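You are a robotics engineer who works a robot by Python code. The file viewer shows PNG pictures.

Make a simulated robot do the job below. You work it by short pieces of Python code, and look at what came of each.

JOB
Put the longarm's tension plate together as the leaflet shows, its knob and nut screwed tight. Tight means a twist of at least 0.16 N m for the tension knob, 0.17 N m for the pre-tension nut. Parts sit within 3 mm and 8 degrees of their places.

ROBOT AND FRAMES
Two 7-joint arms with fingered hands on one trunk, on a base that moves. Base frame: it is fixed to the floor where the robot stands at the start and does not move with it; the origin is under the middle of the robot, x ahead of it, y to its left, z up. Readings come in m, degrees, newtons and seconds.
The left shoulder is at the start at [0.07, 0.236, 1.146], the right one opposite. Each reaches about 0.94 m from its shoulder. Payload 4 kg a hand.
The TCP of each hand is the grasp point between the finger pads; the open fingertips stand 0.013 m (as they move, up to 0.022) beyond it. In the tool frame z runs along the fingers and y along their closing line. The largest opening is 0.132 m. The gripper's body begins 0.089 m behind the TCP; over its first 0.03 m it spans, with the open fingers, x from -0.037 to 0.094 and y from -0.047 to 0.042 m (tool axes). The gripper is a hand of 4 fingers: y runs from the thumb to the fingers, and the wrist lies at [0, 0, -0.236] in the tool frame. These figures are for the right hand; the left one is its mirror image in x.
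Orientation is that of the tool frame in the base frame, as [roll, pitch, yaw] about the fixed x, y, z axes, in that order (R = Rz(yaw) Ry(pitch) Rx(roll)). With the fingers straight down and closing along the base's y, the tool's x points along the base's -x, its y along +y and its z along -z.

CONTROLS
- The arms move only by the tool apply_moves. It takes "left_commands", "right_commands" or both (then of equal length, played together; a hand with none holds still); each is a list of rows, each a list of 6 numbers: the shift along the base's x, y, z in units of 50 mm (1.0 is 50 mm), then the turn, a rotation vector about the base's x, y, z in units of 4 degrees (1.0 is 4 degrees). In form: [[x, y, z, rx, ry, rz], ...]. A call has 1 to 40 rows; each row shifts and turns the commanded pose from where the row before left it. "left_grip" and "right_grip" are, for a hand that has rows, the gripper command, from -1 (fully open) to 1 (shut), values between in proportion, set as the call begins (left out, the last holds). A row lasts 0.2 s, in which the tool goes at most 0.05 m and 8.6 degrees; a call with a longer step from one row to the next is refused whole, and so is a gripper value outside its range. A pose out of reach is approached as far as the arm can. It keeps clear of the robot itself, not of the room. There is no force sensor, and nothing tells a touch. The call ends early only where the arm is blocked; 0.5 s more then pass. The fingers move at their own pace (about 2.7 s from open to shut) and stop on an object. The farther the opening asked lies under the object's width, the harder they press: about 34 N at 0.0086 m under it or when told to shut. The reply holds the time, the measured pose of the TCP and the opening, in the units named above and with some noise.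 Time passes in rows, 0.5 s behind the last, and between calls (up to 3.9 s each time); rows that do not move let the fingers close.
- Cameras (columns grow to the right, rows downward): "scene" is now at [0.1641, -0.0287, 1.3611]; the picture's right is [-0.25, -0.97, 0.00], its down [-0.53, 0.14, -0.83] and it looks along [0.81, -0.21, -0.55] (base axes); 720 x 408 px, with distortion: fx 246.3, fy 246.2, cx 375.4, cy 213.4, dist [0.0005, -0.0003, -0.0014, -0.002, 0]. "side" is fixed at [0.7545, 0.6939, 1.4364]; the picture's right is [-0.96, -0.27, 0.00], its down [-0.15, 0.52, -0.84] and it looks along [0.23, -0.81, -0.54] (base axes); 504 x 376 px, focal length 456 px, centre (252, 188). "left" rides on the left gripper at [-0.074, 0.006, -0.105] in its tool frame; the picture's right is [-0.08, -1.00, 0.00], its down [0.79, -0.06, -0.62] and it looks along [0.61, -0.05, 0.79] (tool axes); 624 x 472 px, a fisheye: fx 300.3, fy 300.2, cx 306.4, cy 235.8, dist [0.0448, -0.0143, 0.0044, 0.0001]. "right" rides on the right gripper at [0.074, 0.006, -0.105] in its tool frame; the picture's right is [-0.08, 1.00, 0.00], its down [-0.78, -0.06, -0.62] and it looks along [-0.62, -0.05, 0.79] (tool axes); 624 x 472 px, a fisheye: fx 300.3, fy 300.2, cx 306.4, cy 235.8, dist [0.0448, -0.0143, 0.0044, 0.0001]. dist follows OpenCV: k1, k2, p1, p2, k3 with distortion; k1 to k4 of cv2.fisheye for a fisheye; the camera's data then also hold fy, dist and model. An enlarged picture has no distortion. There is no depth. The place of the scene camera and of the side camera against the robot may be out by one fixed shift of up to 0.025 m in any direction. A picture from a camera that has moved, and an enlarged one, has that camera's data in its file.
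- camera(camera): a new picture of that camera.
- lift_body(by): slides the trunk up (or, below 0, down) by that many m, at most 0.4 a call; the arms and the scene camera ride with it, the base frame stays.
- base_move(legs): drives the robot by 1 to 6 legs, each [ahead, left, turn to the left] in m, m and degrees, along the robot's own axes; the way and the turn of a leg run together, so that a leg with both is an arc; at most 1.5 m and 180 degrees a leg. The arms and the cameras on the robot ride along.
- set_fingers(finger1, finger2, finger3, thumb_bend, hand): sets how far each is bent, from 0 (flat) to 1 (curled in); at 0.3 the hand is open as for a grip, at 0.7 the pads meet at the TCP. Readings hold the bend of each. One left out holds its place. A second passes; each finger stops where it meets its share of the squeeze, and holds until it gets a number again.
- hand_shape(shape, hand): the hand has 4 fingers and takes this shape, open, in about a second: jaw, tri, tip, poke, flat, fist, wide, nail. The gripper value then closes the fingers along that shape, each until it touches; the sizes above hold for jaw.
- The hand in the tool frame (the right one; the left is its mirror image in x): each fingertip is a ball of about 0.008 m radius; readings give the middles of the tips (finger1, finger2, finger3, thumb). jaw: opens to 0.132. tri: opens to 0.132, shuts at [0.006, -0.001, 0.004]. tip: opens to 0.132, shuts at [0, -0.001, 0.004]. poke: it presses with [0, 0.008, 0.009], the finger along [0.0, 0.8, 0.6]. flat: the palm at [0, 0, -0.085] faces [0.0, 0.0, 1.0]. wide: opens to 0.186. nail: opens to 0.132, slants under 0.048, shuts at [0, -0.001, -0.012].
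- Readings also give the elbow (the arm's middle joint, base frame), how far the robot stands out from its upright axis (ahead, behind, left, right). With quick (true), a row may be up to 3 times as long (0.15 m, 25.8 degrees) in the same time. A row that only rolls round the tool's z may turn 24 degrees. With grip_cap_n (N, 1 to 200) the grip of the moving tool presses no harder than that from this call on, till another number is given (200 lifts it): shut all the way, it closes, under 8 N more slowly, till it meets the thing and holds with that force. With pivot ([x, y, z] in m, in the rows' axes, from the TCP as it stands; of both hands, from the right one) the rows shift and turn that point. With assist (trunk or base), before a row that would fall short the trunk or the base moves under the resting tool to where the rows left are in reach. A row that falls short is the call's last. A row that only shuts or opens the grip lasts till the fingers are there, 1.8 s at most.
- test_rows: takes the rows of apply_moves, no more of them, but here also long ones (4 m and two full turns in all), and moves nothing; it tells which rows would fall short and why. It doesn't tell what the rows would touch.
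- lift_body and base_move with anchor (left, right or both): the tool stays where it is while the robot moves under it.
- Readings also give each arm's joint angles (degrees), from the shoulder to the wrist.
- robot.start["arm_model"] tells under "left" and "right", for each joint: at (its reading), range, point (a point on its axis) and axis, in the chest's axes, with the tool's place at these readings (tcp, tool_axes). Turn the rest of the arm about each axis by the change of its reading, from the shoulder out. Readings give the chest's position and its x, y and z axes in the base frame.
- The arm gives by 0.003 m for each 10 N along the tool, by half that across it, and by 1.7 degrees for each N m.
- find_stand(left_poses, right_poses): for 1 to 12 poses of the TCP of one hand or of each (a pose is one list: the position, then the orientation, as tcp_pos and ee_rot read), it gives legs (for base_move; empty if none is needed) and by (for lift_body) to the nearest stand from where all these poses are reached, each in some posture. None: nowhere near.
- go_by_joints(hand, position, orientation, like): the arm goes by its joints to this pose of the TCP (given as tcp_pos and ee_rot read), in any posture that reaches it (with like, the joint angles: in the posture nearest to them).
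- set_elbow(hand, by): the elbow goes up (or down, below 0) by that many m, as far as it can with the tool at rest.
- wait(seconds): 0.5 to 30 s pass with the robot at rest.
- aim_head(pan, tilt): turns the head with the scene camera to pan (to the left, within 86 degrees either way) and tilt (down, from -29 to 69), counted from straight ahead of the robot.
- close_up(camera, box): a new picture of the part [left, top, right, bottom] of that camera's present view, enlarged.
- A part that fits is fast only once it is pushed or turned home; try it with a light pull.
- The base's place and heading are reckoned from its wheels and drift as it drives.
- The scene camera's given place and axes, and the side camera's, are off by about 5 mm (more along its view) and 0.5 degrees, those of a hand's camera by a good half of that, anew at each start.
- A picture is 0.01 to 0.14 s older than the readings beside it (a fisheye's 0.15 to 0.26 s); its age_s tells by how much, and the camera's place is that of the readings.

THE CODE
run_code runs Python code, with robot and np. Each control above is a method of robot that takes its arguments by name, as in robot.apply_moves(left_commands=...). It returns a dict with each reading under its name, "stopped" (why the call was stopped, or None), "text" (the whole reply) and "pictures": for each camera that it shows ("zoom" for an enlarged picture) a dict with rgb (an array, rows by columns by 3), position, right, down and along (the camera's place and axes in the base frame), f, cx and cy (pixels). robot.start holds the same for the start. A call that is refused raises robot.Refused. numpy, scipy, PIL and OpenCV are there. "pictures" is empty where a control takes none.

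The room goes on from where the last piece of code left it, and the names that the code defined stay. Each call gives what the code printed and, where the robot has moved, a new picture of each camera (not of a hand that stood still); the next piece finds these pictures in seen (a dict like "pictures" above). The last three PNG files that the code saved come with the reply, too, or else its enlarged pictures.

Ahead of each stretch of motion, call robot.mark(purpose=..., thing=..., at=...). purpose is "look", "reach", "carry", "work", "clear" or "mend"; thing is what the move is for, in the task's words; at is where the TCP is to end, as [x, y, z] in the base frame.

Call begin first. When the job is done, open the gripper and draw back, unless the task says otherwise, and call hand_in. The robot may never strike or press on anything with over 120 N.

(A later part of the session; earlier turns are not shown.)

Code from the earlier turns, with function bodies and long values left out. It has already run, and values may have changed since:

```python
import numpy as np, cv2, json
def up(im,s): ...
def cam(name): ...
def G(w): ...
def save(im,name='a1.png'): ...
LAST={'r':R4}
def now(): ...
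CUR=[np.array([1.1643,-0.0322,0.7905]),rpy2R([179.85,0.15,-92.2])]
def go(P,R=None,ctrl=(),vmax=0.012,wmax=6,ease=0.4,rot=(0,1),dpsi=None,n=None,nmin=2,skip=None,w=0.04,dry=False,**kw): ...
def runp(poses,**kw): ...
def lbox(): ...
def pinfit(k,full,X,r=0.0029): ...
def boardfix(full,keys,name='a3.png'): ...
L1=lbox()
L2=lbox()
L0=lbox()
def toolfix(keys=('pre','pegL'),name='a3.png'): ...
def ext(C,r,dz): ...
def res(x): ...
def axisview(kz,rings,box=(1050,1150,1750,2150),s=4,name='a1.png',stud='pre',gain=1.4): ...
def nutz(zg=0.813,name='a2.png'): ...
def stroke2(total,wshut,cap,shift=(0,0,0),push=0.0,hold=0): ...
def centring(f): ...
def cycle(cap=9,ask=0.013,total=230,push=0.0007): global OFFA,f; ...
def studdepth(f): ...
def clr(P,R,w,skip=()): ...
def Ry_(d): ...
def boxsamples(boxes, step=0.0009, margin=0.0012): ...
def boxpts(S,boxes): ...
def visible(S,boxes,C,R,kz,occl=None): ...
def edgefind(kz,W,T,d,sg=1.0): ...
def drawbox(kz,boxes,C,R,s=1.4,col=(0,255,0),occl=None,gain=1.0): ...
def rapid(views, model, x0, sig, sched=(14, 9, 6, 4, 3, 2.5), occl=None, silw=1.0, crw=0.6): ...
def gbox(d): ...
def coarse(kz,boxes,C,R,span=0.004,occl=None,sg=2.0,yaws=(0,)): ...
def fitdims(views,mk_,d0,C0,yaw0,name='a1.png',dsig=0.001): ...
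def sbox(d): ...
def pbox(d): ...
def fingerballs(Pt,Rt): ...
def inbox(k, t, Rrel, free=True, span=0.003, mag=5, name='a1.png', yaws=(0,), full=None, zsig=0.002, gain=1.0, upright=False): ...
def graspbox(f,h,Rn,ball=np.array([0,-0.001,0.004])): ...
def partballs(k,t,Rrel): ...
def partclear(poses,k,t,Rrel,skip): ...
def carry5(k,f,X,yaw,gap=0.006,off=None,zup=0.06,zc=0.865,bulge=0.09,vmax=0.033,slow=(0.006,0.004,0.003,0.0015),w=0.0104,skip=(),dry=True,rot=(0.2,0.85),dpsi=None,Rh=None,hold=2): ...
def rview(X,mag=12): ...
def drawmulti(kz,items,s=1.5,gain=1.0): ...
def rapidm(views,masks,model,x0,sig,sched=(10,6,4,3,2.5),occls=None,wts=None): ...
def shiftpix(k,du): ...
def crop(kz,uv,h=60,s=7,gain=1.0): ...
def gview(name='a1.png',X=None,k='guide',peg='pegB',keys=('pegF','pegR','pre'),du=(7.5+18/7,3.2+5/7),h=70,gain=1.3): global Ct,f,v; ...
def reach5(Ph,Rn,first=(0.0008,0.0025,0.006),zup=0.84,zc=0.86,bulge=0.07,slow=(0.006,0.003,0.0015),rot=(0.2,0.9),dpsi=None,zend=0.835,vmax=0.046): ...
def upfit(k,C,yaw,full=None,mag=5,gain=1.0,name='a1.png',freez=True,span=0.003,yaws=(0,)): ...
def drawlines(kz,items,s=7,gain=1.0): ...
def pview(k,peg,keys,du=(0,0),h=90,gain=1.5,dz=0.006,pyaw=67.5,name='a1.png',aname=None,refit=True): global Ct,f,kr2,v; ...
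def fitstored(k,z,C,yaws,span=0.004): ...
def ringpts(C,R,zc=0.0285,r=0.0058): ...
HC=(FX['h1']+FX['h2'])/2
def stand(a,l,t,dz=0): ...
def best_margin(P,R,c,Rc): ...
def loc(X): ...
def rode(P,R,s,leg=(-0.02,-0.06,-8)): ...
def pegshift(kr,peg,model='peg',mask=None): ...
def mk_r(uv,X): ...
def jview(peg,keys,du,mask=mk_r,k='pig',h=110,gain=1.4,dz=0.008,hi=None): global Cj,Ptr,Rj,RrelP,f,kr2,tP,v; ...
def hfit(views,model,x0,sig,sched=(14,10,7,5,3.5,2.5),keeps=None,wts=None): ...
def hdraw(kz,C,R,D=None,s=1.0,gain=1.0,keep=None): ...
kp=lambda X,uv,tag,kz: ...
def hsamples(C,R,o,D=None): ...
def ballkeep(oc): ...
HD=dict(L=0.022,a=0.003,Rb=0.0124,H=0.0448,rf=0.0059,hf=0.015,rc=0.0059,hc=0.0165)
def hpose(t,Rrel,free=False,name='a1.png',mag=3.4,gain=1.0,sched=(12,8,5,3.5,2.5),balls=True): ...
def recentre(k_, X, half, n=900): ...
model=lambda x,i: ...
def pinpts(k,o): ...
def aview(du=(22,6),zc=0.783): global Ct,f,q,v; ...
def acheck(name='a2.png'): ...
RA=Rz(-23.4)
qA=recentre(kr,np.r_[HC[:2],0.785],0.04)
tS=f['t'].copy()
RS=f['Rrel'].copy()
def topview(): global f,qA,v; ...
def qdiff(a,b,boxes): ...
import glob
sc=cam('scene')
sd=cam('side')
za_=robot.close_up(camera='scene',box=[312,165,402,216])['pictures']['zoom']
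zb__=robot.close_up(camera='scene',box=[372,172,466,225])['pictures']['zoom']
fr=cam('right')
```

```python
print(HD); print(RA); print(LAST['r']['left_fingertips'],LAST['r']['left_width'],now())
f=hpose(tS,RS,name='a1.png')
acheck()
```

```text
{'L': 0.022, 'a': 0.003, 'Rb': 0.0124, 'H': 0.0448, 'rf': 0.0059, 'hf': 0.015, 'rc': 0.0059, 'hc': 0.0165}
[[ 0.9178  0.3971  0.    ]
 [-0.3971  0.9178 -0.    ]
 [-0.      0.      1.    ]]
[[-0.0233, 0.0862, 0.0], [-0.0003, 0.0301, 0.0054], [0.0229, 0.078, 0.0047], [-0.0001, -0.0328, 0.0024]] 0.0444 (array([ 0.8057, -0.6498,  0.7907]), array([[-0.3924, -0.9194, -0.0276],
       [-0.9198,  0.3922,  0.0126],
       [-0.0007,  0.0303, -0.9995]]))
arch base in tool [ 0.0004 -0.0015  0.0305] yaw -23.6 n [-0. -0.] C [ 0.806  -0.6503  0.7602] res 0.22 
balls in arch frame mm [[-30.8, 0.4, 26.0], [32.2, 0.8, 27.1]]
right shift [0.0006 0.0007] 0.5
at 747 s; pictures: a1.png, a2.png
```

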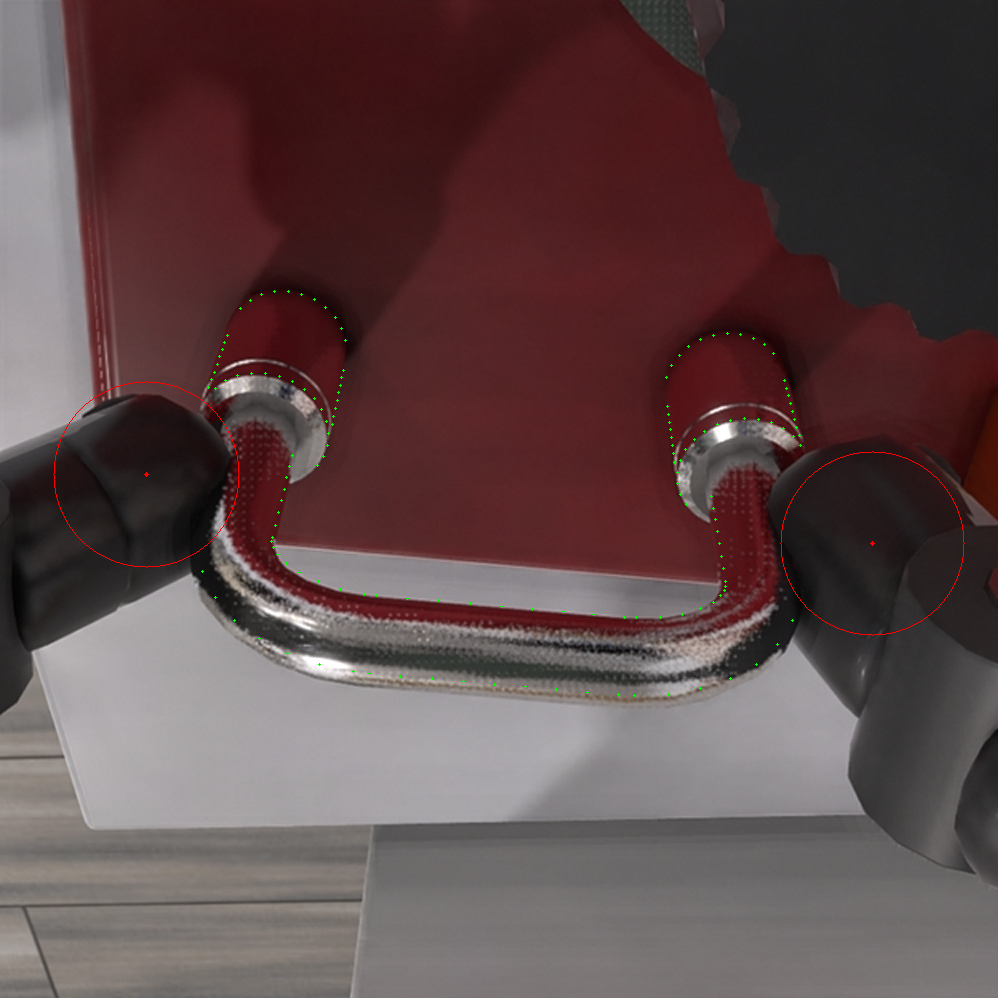

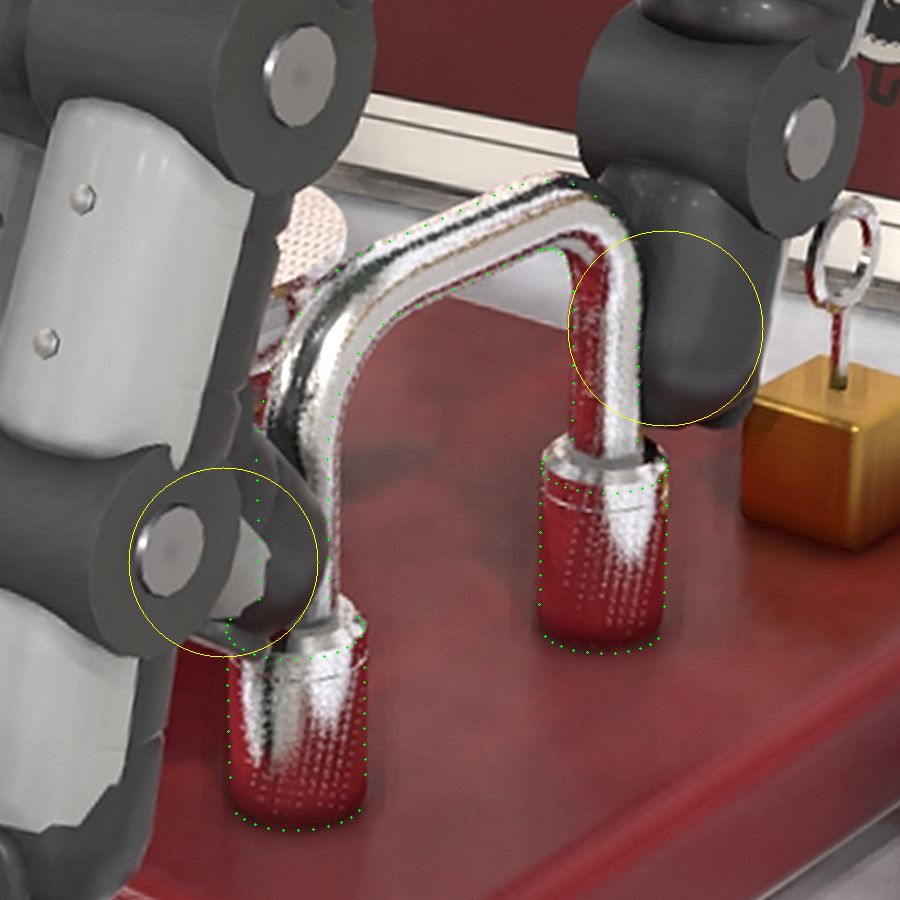

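```python
P0=CUR[0].copy(); R0=CUR[1]
robot.mark(purpose='work',thing='arch guide: press it home from above',at=[float(P0[0]),float(P0[1]),0.807])
dxy=np.array([0.0003,-0.0002,0])
poses=[(P0,R0)]+[(P0+[0,0,z]+dxy*min(1,z/0.02),R0) for z in (0.003,0.0045,0.007,0.014,0.024,0.033,0.0385,0.040)]
r=runp(poses,grip=G(0.054),cap=13)
r=runp([(CUR[0].copy(),R0)]+[(CUR[0].copy(),R0)]*1,grip=1.0,cap=26)
topview()
```

```text
rows 8 t 749.1 stopped None P [ 0.8056 -0.6497  0.8271] err mm [ 1.14 -1.66 -0.44] rpy [ 178.15    0.11 -113.13] w 0.0542 tips [0.0002, 0.0347, 0.0044] [-0.0001, -0.0373, 0.0034] q [111.7, -8.8, -114.5, 94.1, -60.3, 21.2, 12.7]
rows 1 t 751.8 stopped None P [ 0.8053 -0.6497  0.8268] err mm [ 0.86 -1.7  -0.76] rpy [ 178.12    0.13 -113.15] w 0.0002 tips [-0.0003, 0.0039, 0.0044] [0.0004, -0.008, 0.0031] q [111.7, -8.8, -114.5, 94.1, -60.3, 21.3, 12.7]
arch base in tool [ 0.0018 -0.0018  0.0332] yaw -22.3 n [0. 0.] C [ 0.8053 -0.6516  0.7935] res 0.2 
balls in arch frame mm [[-4.7, 2.1, 29.0], [7.2, 1.2, 29.9]]
anchor [2.12 0.64 0.16] [ 0.   -0.01  0.  ] res [0.1]
true-cmd [ 2.98 -1.06 -0.6 ] [[-0.0231, 0.1017, -0.0107], [-0.0003, 0.0039, 0.0044], [0.023, 0.0996, -0.0101], [0.0004, -0.008, 0.0031]]
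at 752 s; pictures: scene, left, side, a1.png, a2.png
```

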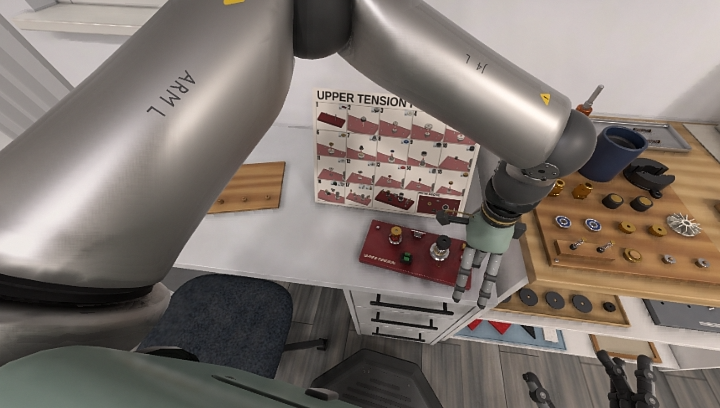

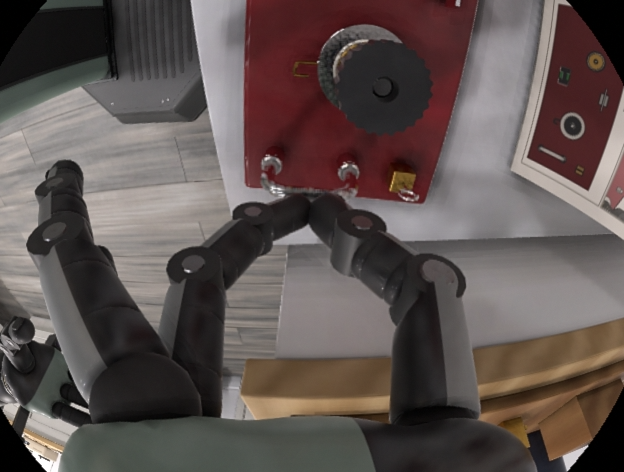

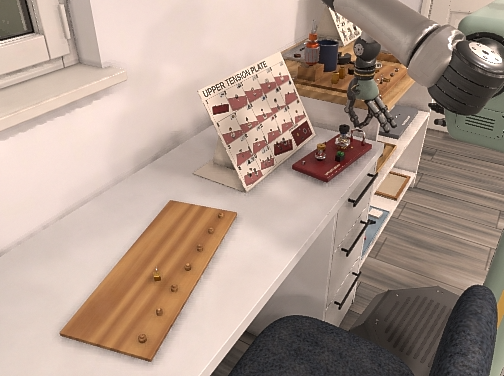

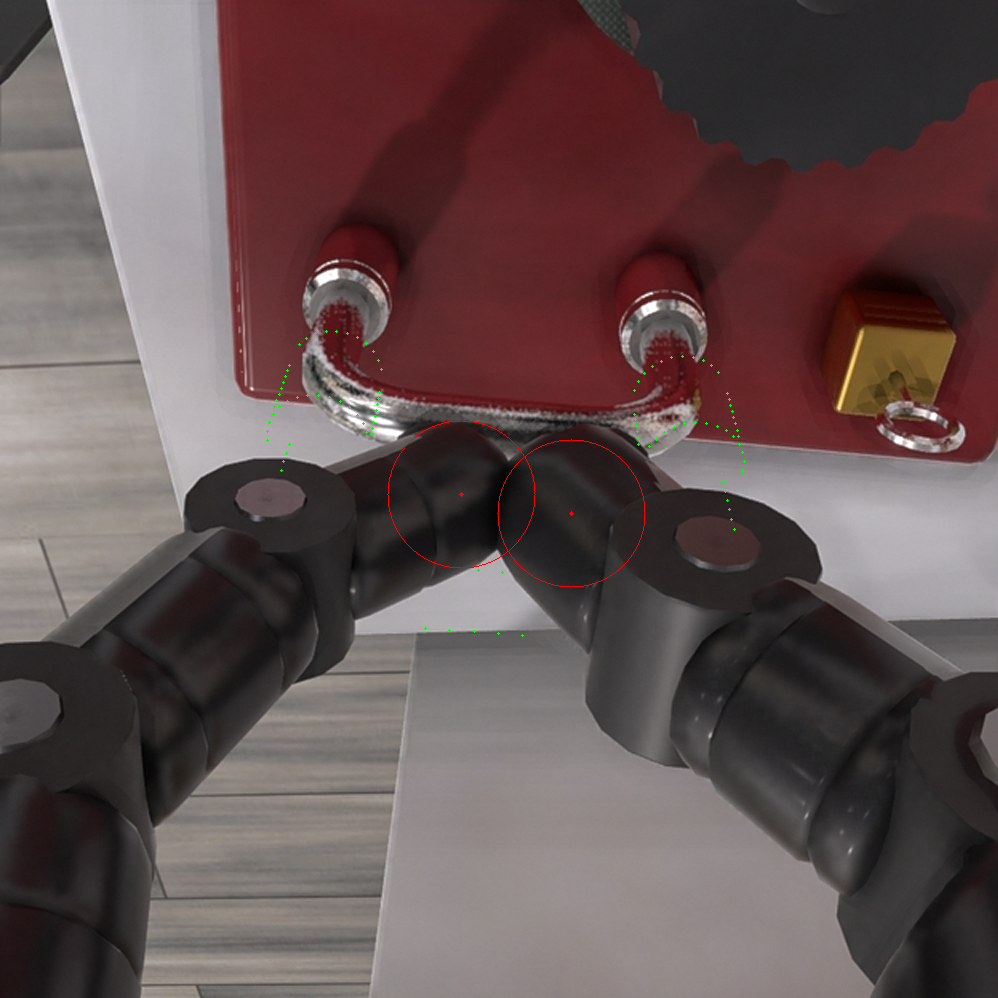

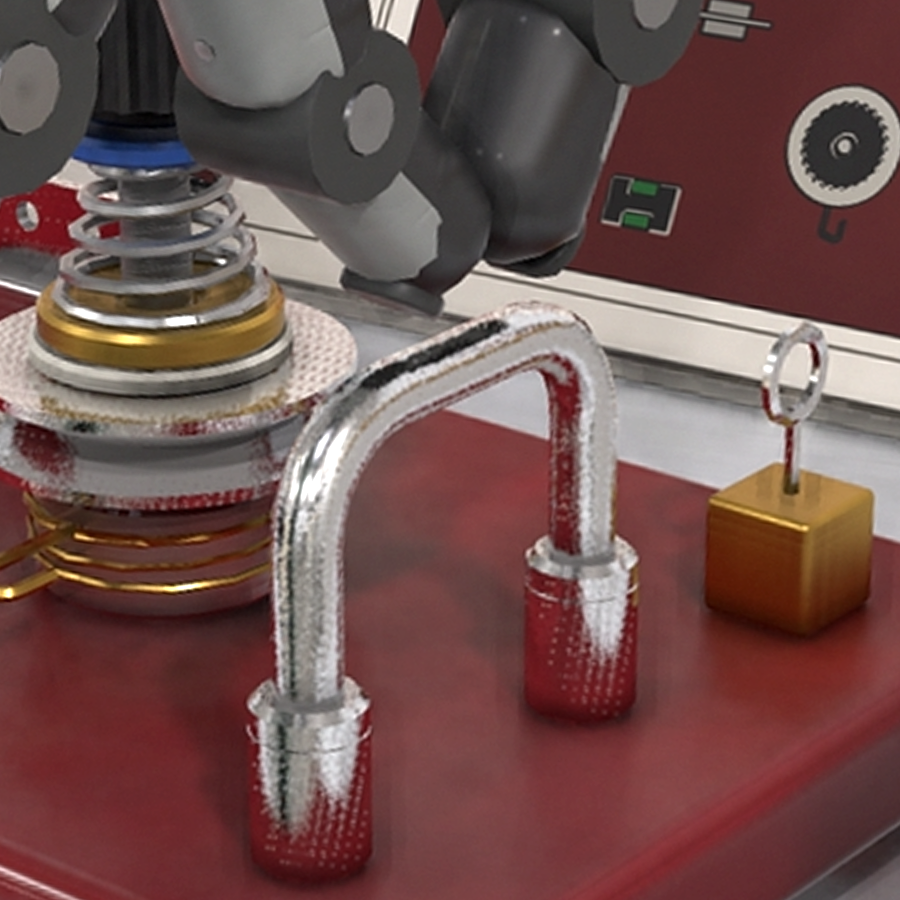

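```python
P_,R_=now()
f['t']=R_.T@(np.array([0.806,-0.6503,0.7602])-P_); f['Rrel']=R_.T@RA
topview(); acheck('a3.png')
```

```text
arch base in tool [ 0.0009 -0.0021  0.0648] yaw -23.2 n [-0. -0.] C [ 0.805  -0.6504  0.762 ] res 0.24 
balls in arch frame mm [[-4.0, 1.1, 60.6], [7.9, 0.4, 61.5]]
anchor [2.12 0.64 0.16] [ 0.   -0.01  0.  ] res [0.1]
true-cmd [ 2.98 -1.06 -0.6 ] [[-0.0231, 0.1017, -0.0107], [-0.0003, 0.0039, 0.0044], [0.023, 0.0996, -0.0101], [0.0004, -0.008, 0.0031]]
right shift [0.0006 0.0021] 0.26
at 752 s; pictures: a1.png, a2.png, a3.png
```

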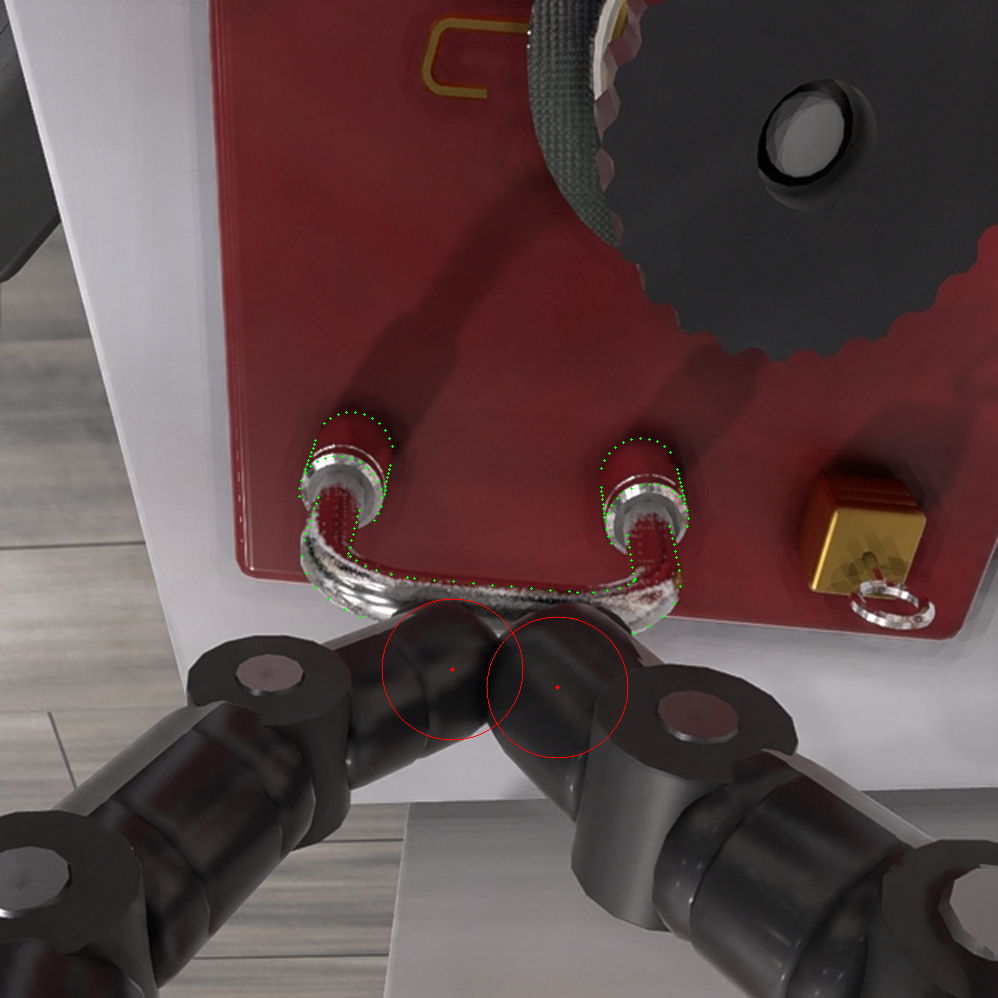

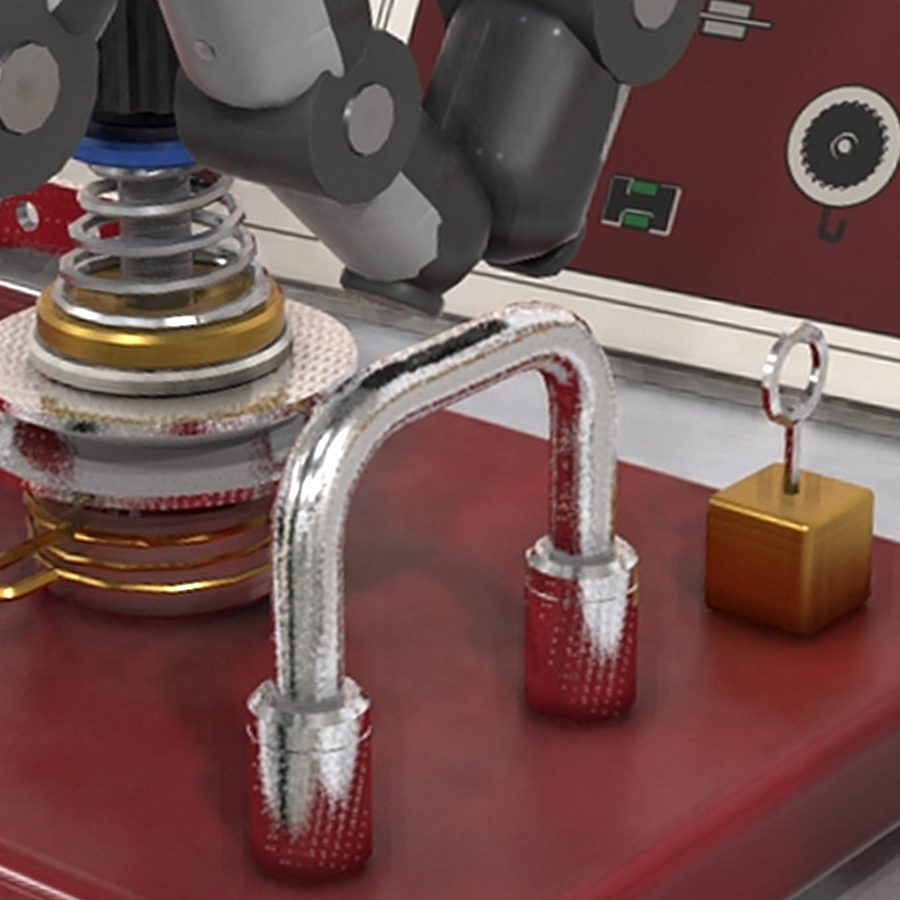

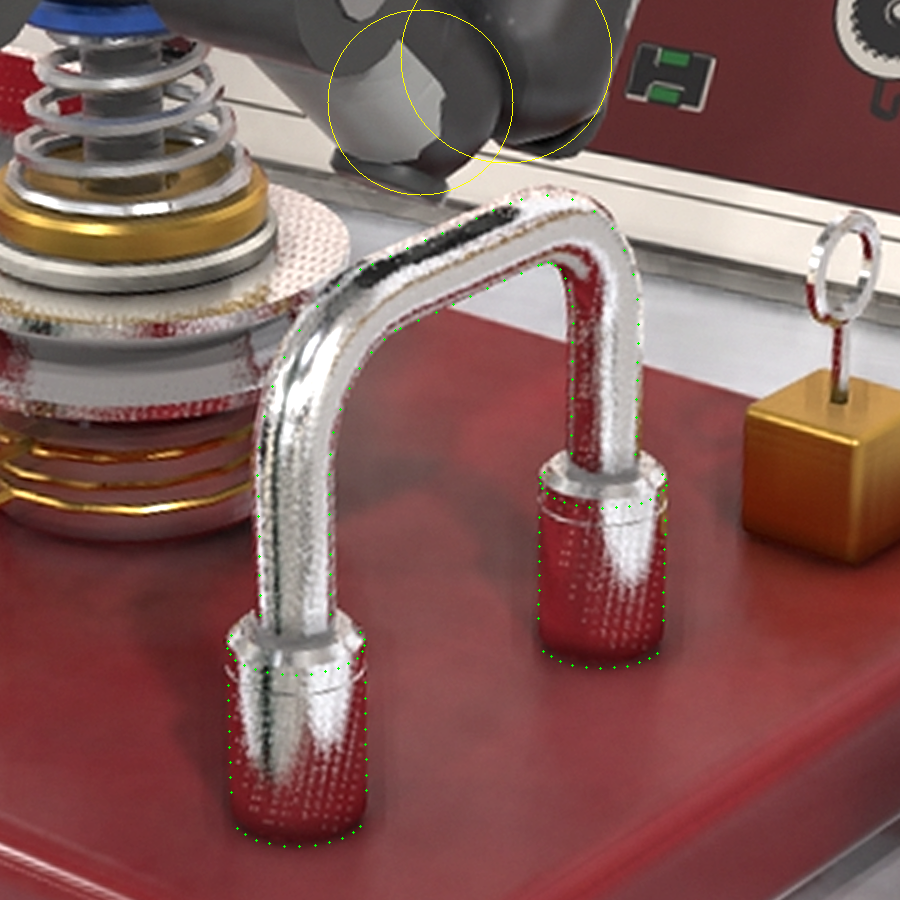

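```python
q0=qA
PT=CUR[0].copy(); R0=CUR[1]
d=RA@np.array([-0.0016,-0.0005,0])
poses=[(PT,R0)]+[(PT+d*min(1,z/0.003)+[0,0,-z],R0) for z in (0.0015,0.004,0.007,0.011,0.015,0.0185,0.0205,0.021)]
r=runp(poses,hold=1)
P_,R_=now(); f['t']=R_.T@(f['C']-P_); f['Rrel']=R_.T@RA
topview()
print(qdiff(q0,qA,[(245,690,380,880),(520,540,645,720),(700,460,880,640)]))
```

```text
rows 9 t 753.8 stopped None P [ 0.8054 -0.6501  0.8203] err mm [ 2.55 -2.21 13.75] rpy [ 178.69   -0.17 -113.09] w 0.0002 tips [0.0004, 0.0052, 0.0055] [0.0006, -0.0061, 0.0023] q [110.7, -9.3, -114.9, 93.7, -60.0, 20.0, 12.9]
arch base in tool [-0.0011 -0.0025  0.058 ] yaw -23.5 n [ 0. -0.] C [ 0.8068 -0.6496  0.7622] res 0.22 
balls in arch frame mm [[-6.4, -1.4, 52.7], [4.9, -1.5, 55.6]]
anchor [ 0.24 -0.27  0.11] [-0. -0.  0.] res [0.]
true-cmd [ 2.79 -2.48 13.87] [[-0.0236, 0.0766, 0.0041], [0.0004, 0.0052, 0.0055], [0.0238, 0.0775, 0.004], [0.0006, -0.0061, 0.0023]]
[(16, -9, 0.94), (13, -9, 0.97), (11, -9, 1.0)]
at 754 s; pictures: scene, right, left, side, a1.png, a2.png
```

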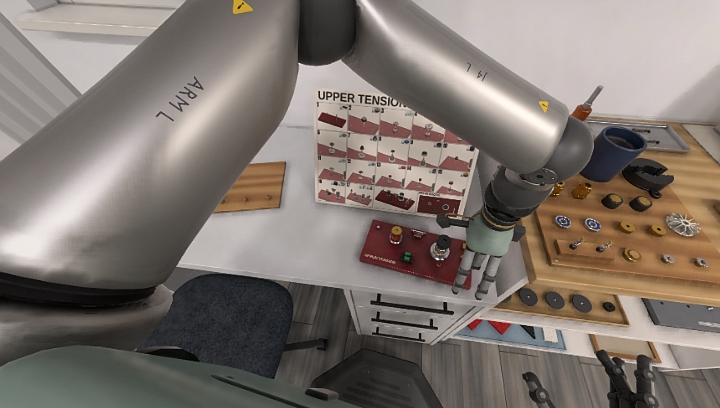

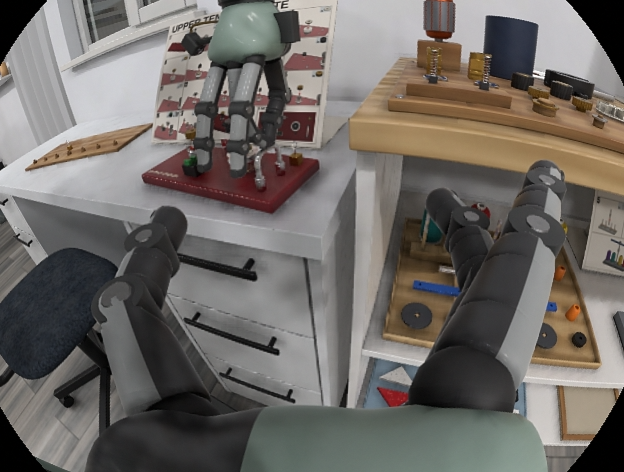

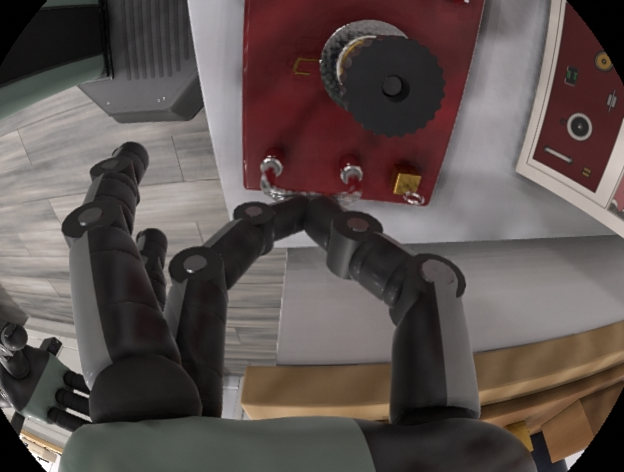

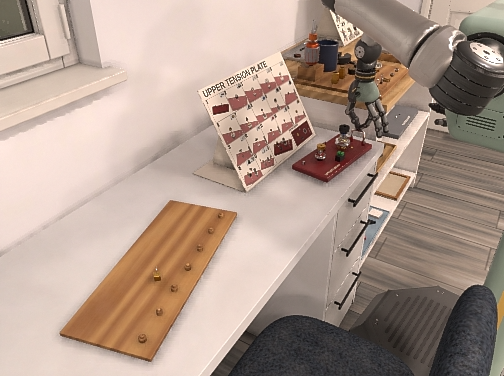

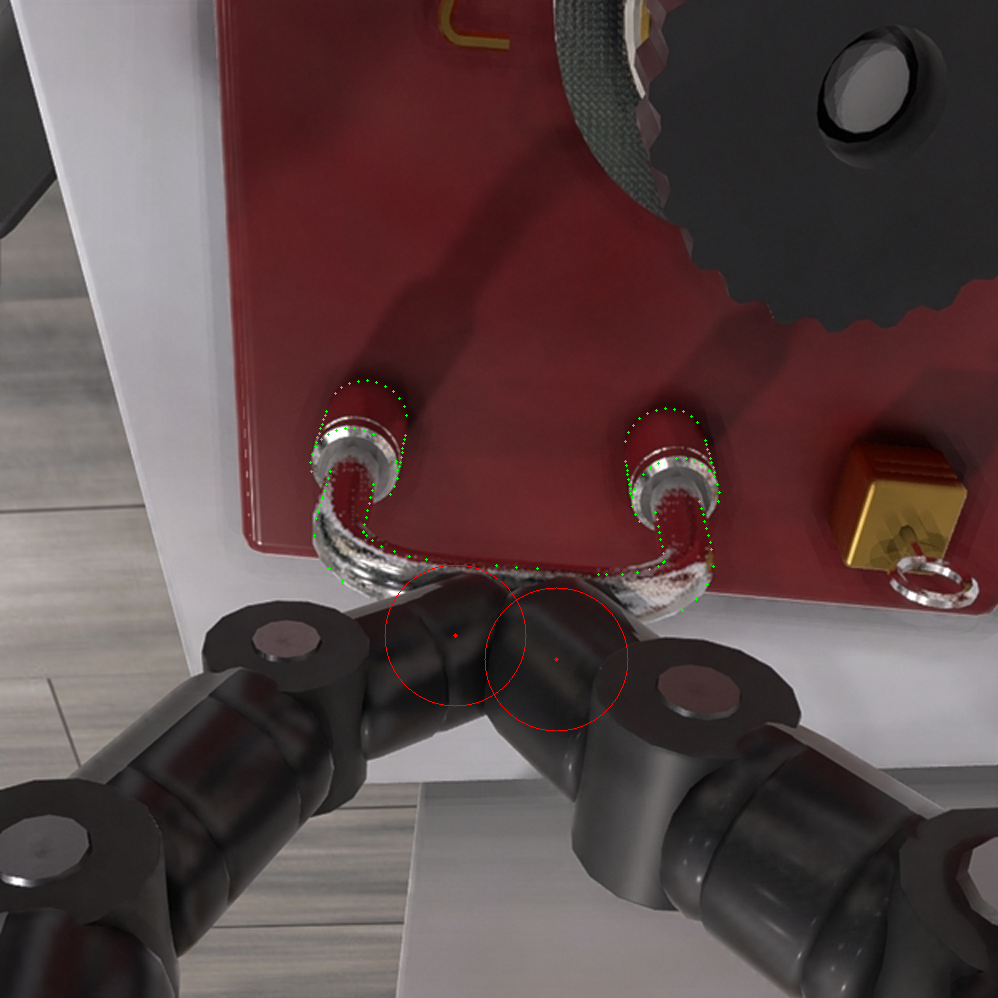

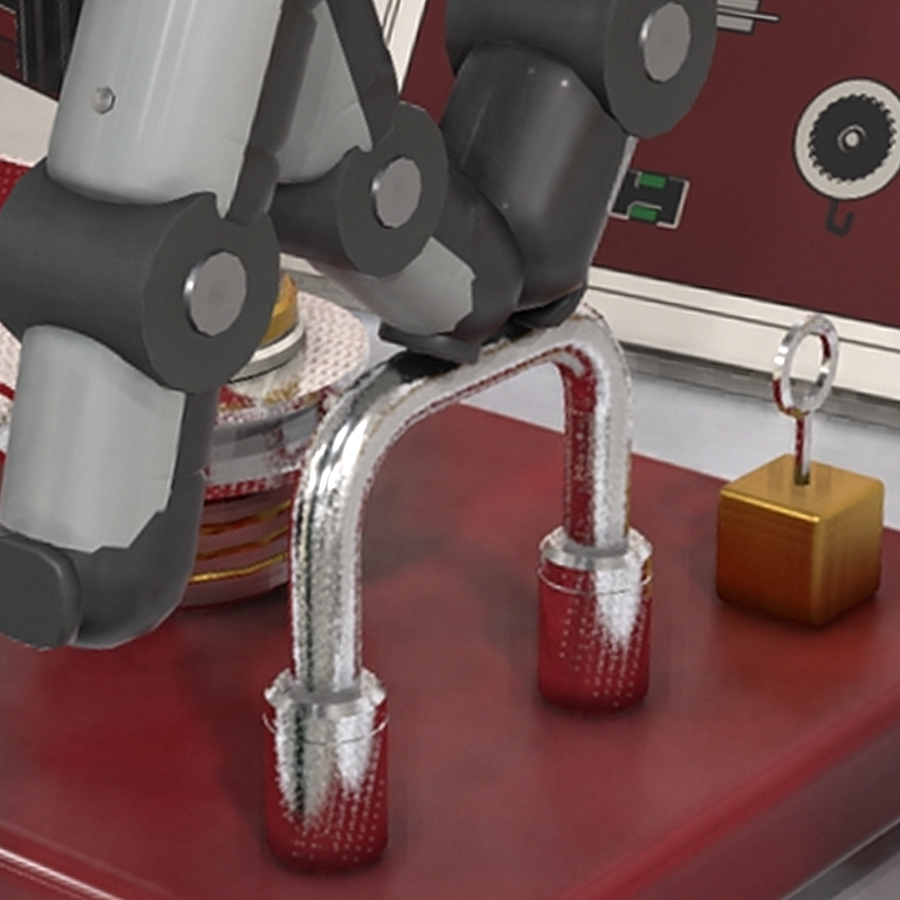

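```python
robot.mark(purpose='work',thing='arch guide: light pull to check the fit',at=[0.8039,-0.6473,0.797])
Pp=CUR[0].copy()
poses=[(Pp,R0)]+[(Pp+[0,0,z],R0) for z in (0.005,0.012,0.0175,0.0195)]
r=runp(poses)
Ph=CUR[0].copy()
r=runp([(Ph,R0),(Ph,R0)],grip=G(0.055),cap=13)
P_,R_=now(); f['t']=R_.T@(f['C']-P_); f['Rrel']=R_.T@RA
topview()
print(qdiff(q0,qA,[(245,690,380,880),(520,540,645,720),(700,460,880,640)]))
```

```text
rows 4 t 755.0 stopped None P [ 0.8048 -0.6501  0.8255] err mm [ 1.99 -2.22 -0.59] rpy [ 178.1     0.15 -113.16] w 0.0002 tips [0.0001, 0.0038, 0.0054] [0.0006, -0.0061, 0.0023] q [111.4, -8.8, -114.2, 94.2, -60.6, 20.9, 12.8]
rows 1 t 756.1 stopped None P [ 0.8047 -0.6502  0.8253] err mm [ 1.88 -2.38 -0.71] rpy [ 178.08    0.17 -113.17] w 0.0548 tips [0.0005, 0.0344, 0.0057] [0.0002, -0.0371, 0.0031] q [111.3, -8.9, -114.2, 94.2, -60.6, 20.9, 12.8]
arch base in tool [ 0.0004 -0.0034  0.0635] yaw -23.2 n [ 0. -0.] C [ 0.8058 -0.6509  0.7617] res 0.23 
balls in arch frame mm [[-35.8, -0.3, 59.1], [35.7, 0.1, 59.3]]
anchor [ 1.36  1.08 -0.02] [ 0. -0.  0.] res [0.1]
true-cmd [ 3.24 -1.3  -0.73] [[-0.0235, 0.1019, -0.0119], [0.0005, 0.0344, 0.0057], [0.0228, 0.102, -0.012], [0.0002, -0.0371, 0.0031]]
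[(6, -1, 0.96), (6, -1, 0.97), (7, -1, 1.0)]
at 756 s; pictures: scene, right, left, side, a1.png, a2.png
```

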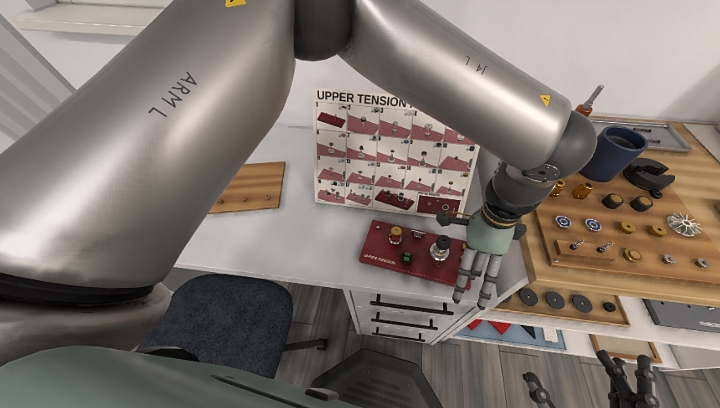

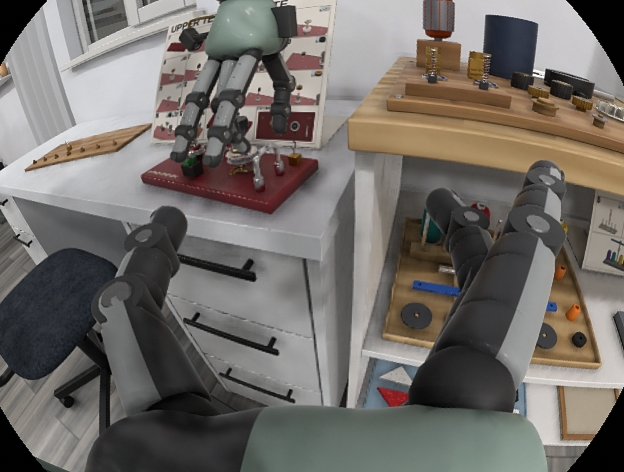

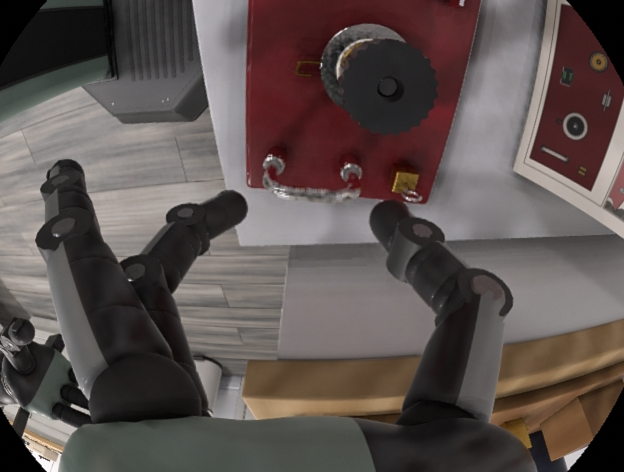

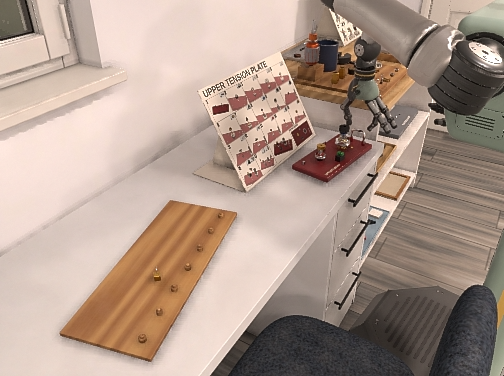

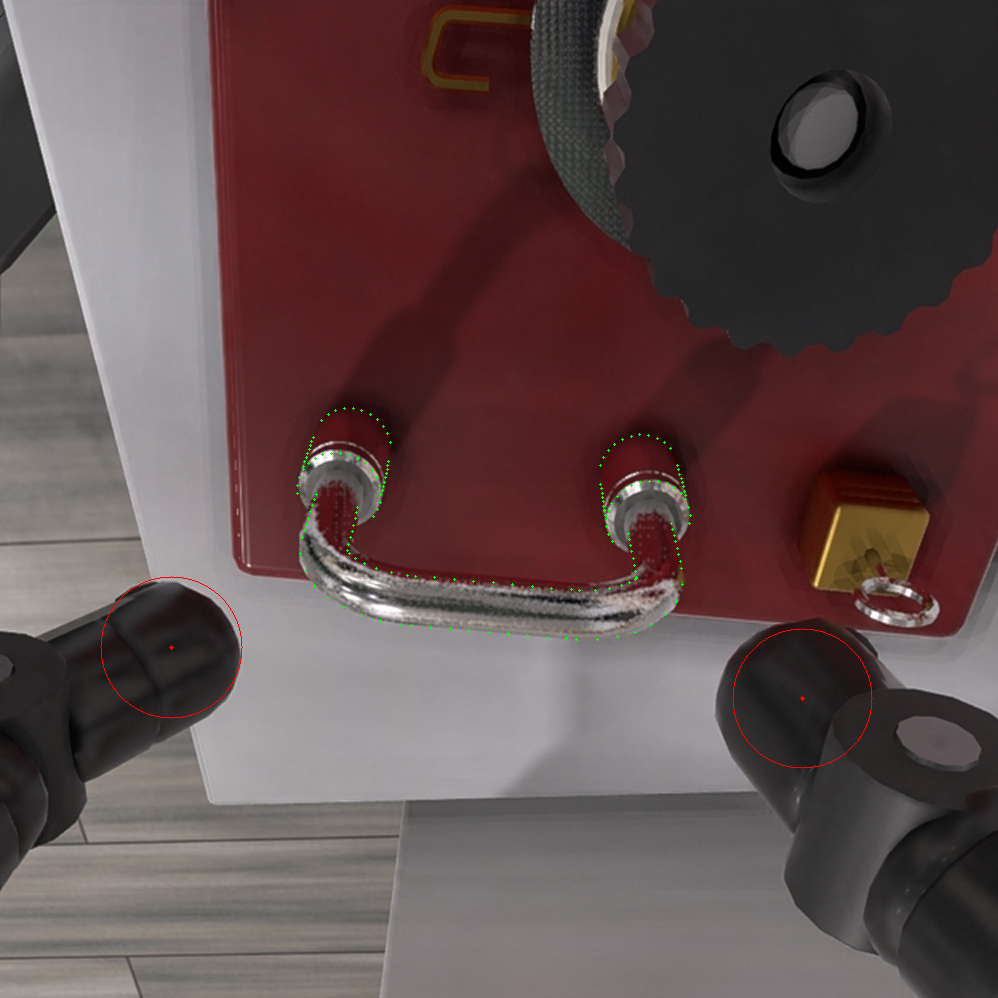

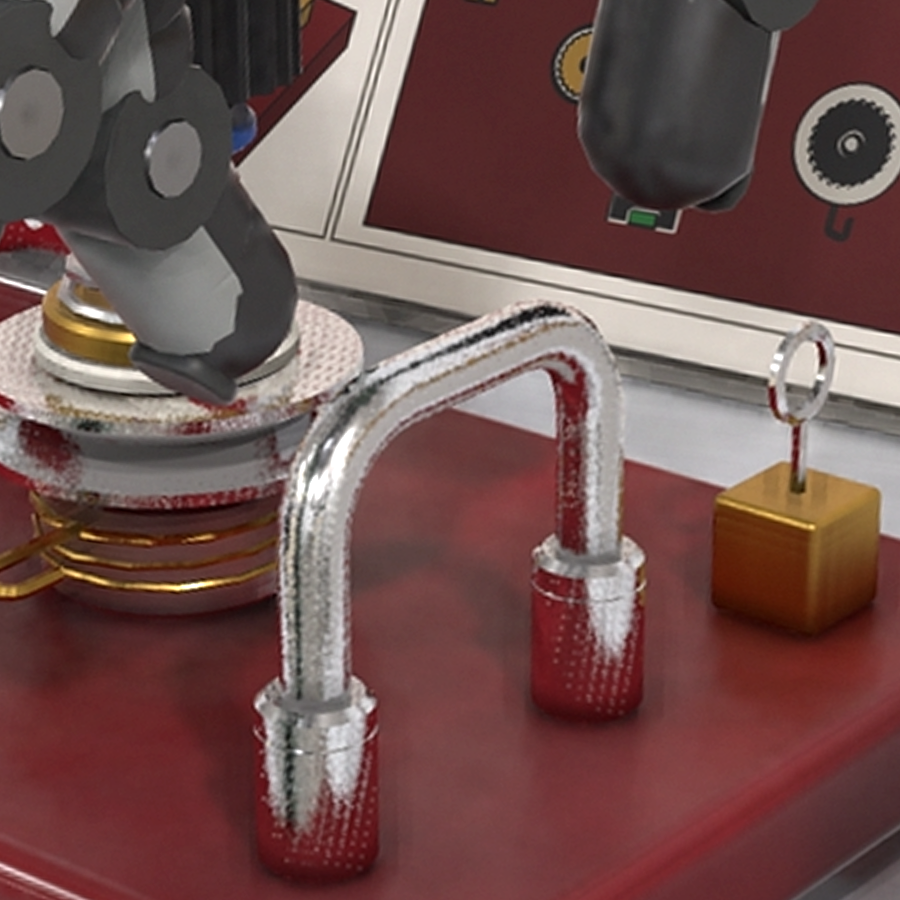

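```python
Ph=CUR[0].copy()
r=go(Ph+[0,0,-0.031],vmax=0.008,hold=0)
Pl=CUR[0].copy()
r=runp([(Pl,R0)]*4,grip=G(0.042),cap=2)
kr=rview(np.r_[HC[:2],0.785],7); q1=recentre(kr,np.r_[HC[:2],0.785],0.045)
r=runp([(Pl,R0)]+[(Pl+[0,0,z],R0) for z in (0.001,0.002,0.003,0.004,0.005)])
kr=rview(np.r_[HC[:2],0.785],7); q2=recentre(kr,np.r_[HC[:2],0.785],0.045)
save(np.clip(np.hstack([q1['rgb'],q2['rgb']])*1.3,0,255).astype(np.uint8),'a1.png')
print(qdiff(q1,q2,[(250,640,385,790),(525,470,650,630),(710,380,870,540)]))
```

```text
rows 6 t 757.6 stopped None P [ 0.8035 -0.6507  0.7955] err mm [ 0.65 -2.9   0.42] rpy [ 178.11    0.22 -113.18] w 0.0547 tips [0.0005, 0.0344, 0.0057] [0.0002, -0.0371, 0.0031] q [108.0, -10.1, -116.4, 92.7, -59.3, 18.2, 12.3]
rows 3 t 759.1 stopped None P [ 0.8037 -0.6509  0.7958] err mm [ 0.84 -3.05  0.75] rpy [ 178.11    0.19 -113.17] w 0.0461 tips [-0.0002, 0.0309, 0.0052] [0.0, -0.0335, 0.0038] q [108.1, -10.0, -116.4, 92.7, -59.3, 18.2, 12.3]
rows 5 t 760.6 stopped None P [ 0.8049 -0.6509  0.7998] err mm [ 2.08 -3.03 -0.21] rpy [ 178.01    0.24 -113.11] w 0.0464 tips [-0.0002, 0.0309, 0.0052] [0.0, -0.0335, 0.0038] q [108.4, -9.9, -116.1, 92.9, -59.5, 18.5, 12.3]
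[(0, 0, 0.96), (0, 0, 0.92), (0, 0, 0.94)]
at 761 s; pictures: scene, left, side, a1.png
```

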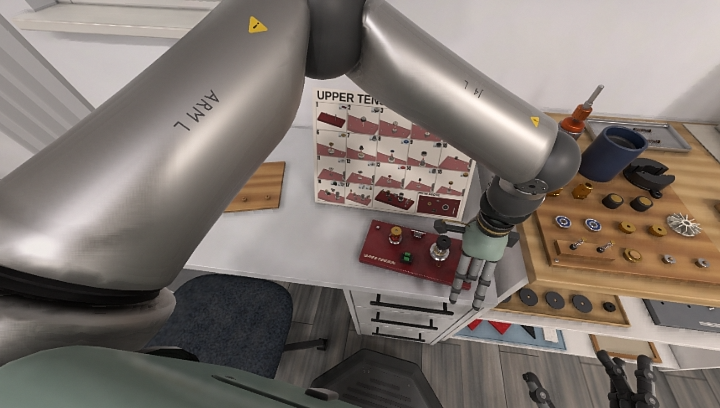

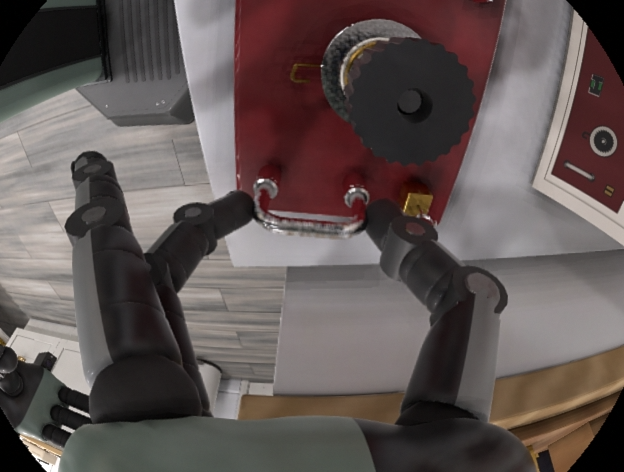

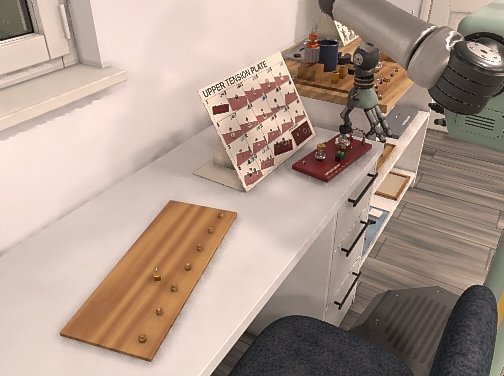

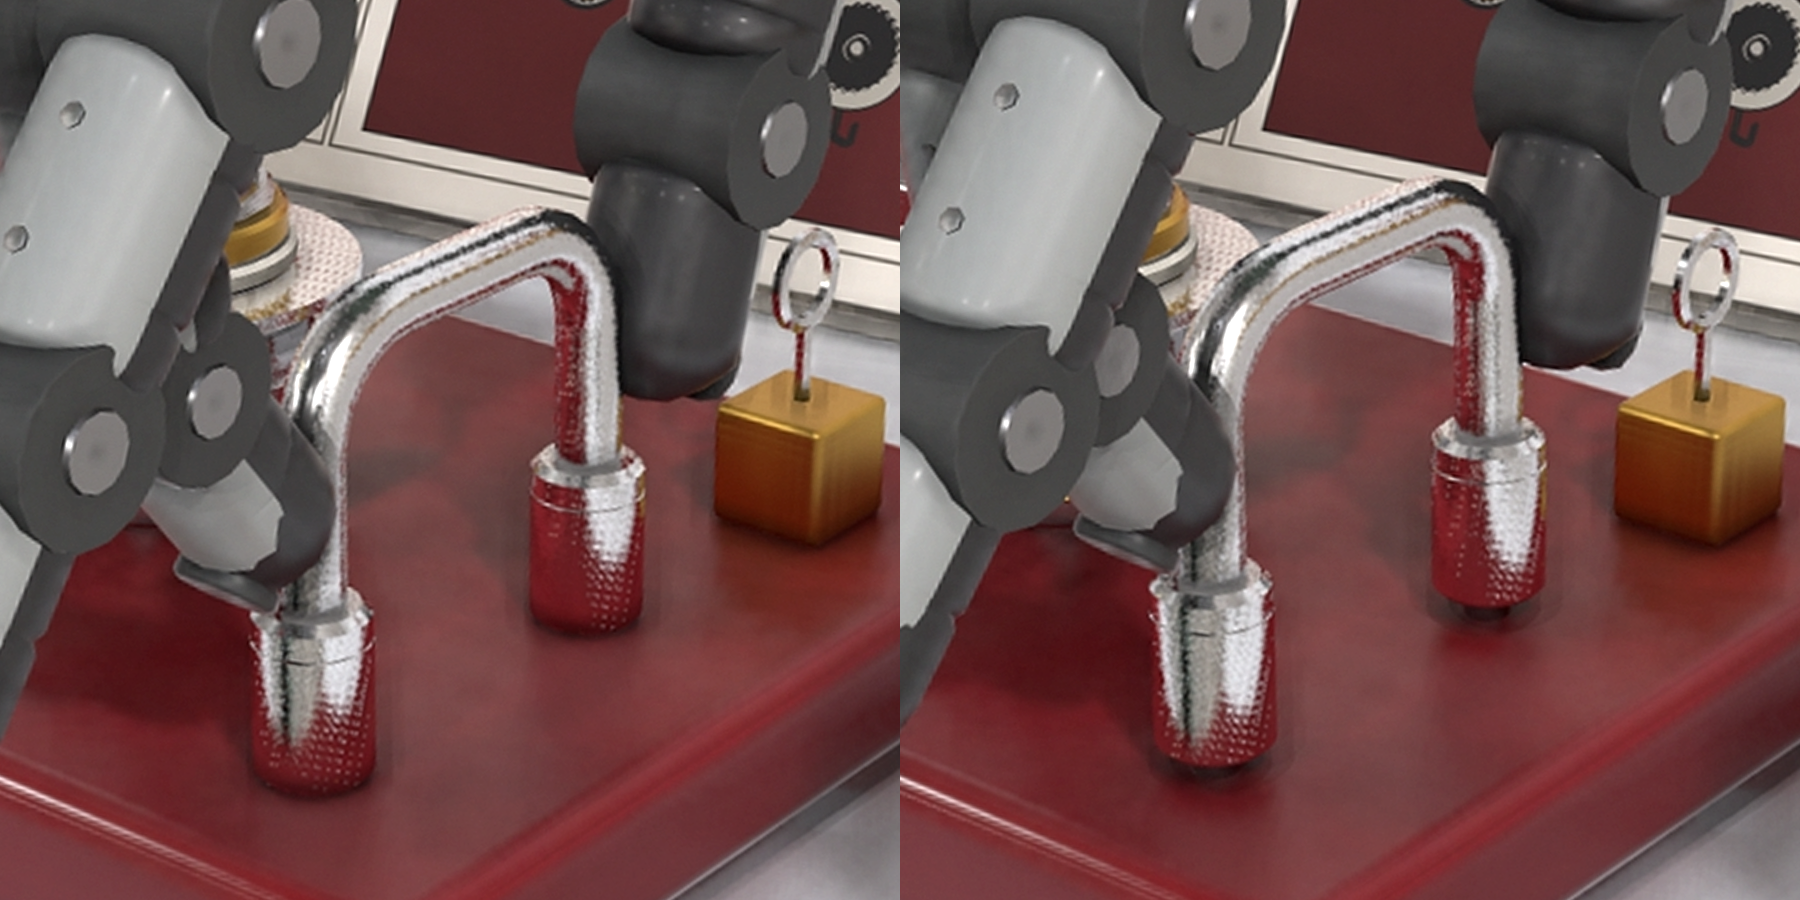

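```python
sc=cam('scene'); fr=cam('right'); fl=cam('left'); sd=cam('side')
save(up(sc['rgb'],2),'a1.png'); save(up(fr['rgb'],2),'a2.png'); save(up(fl['rgb'],2),'a3.png')
```

```text
at 761 s; pictures: a1.png, a2.png, a3.png
```

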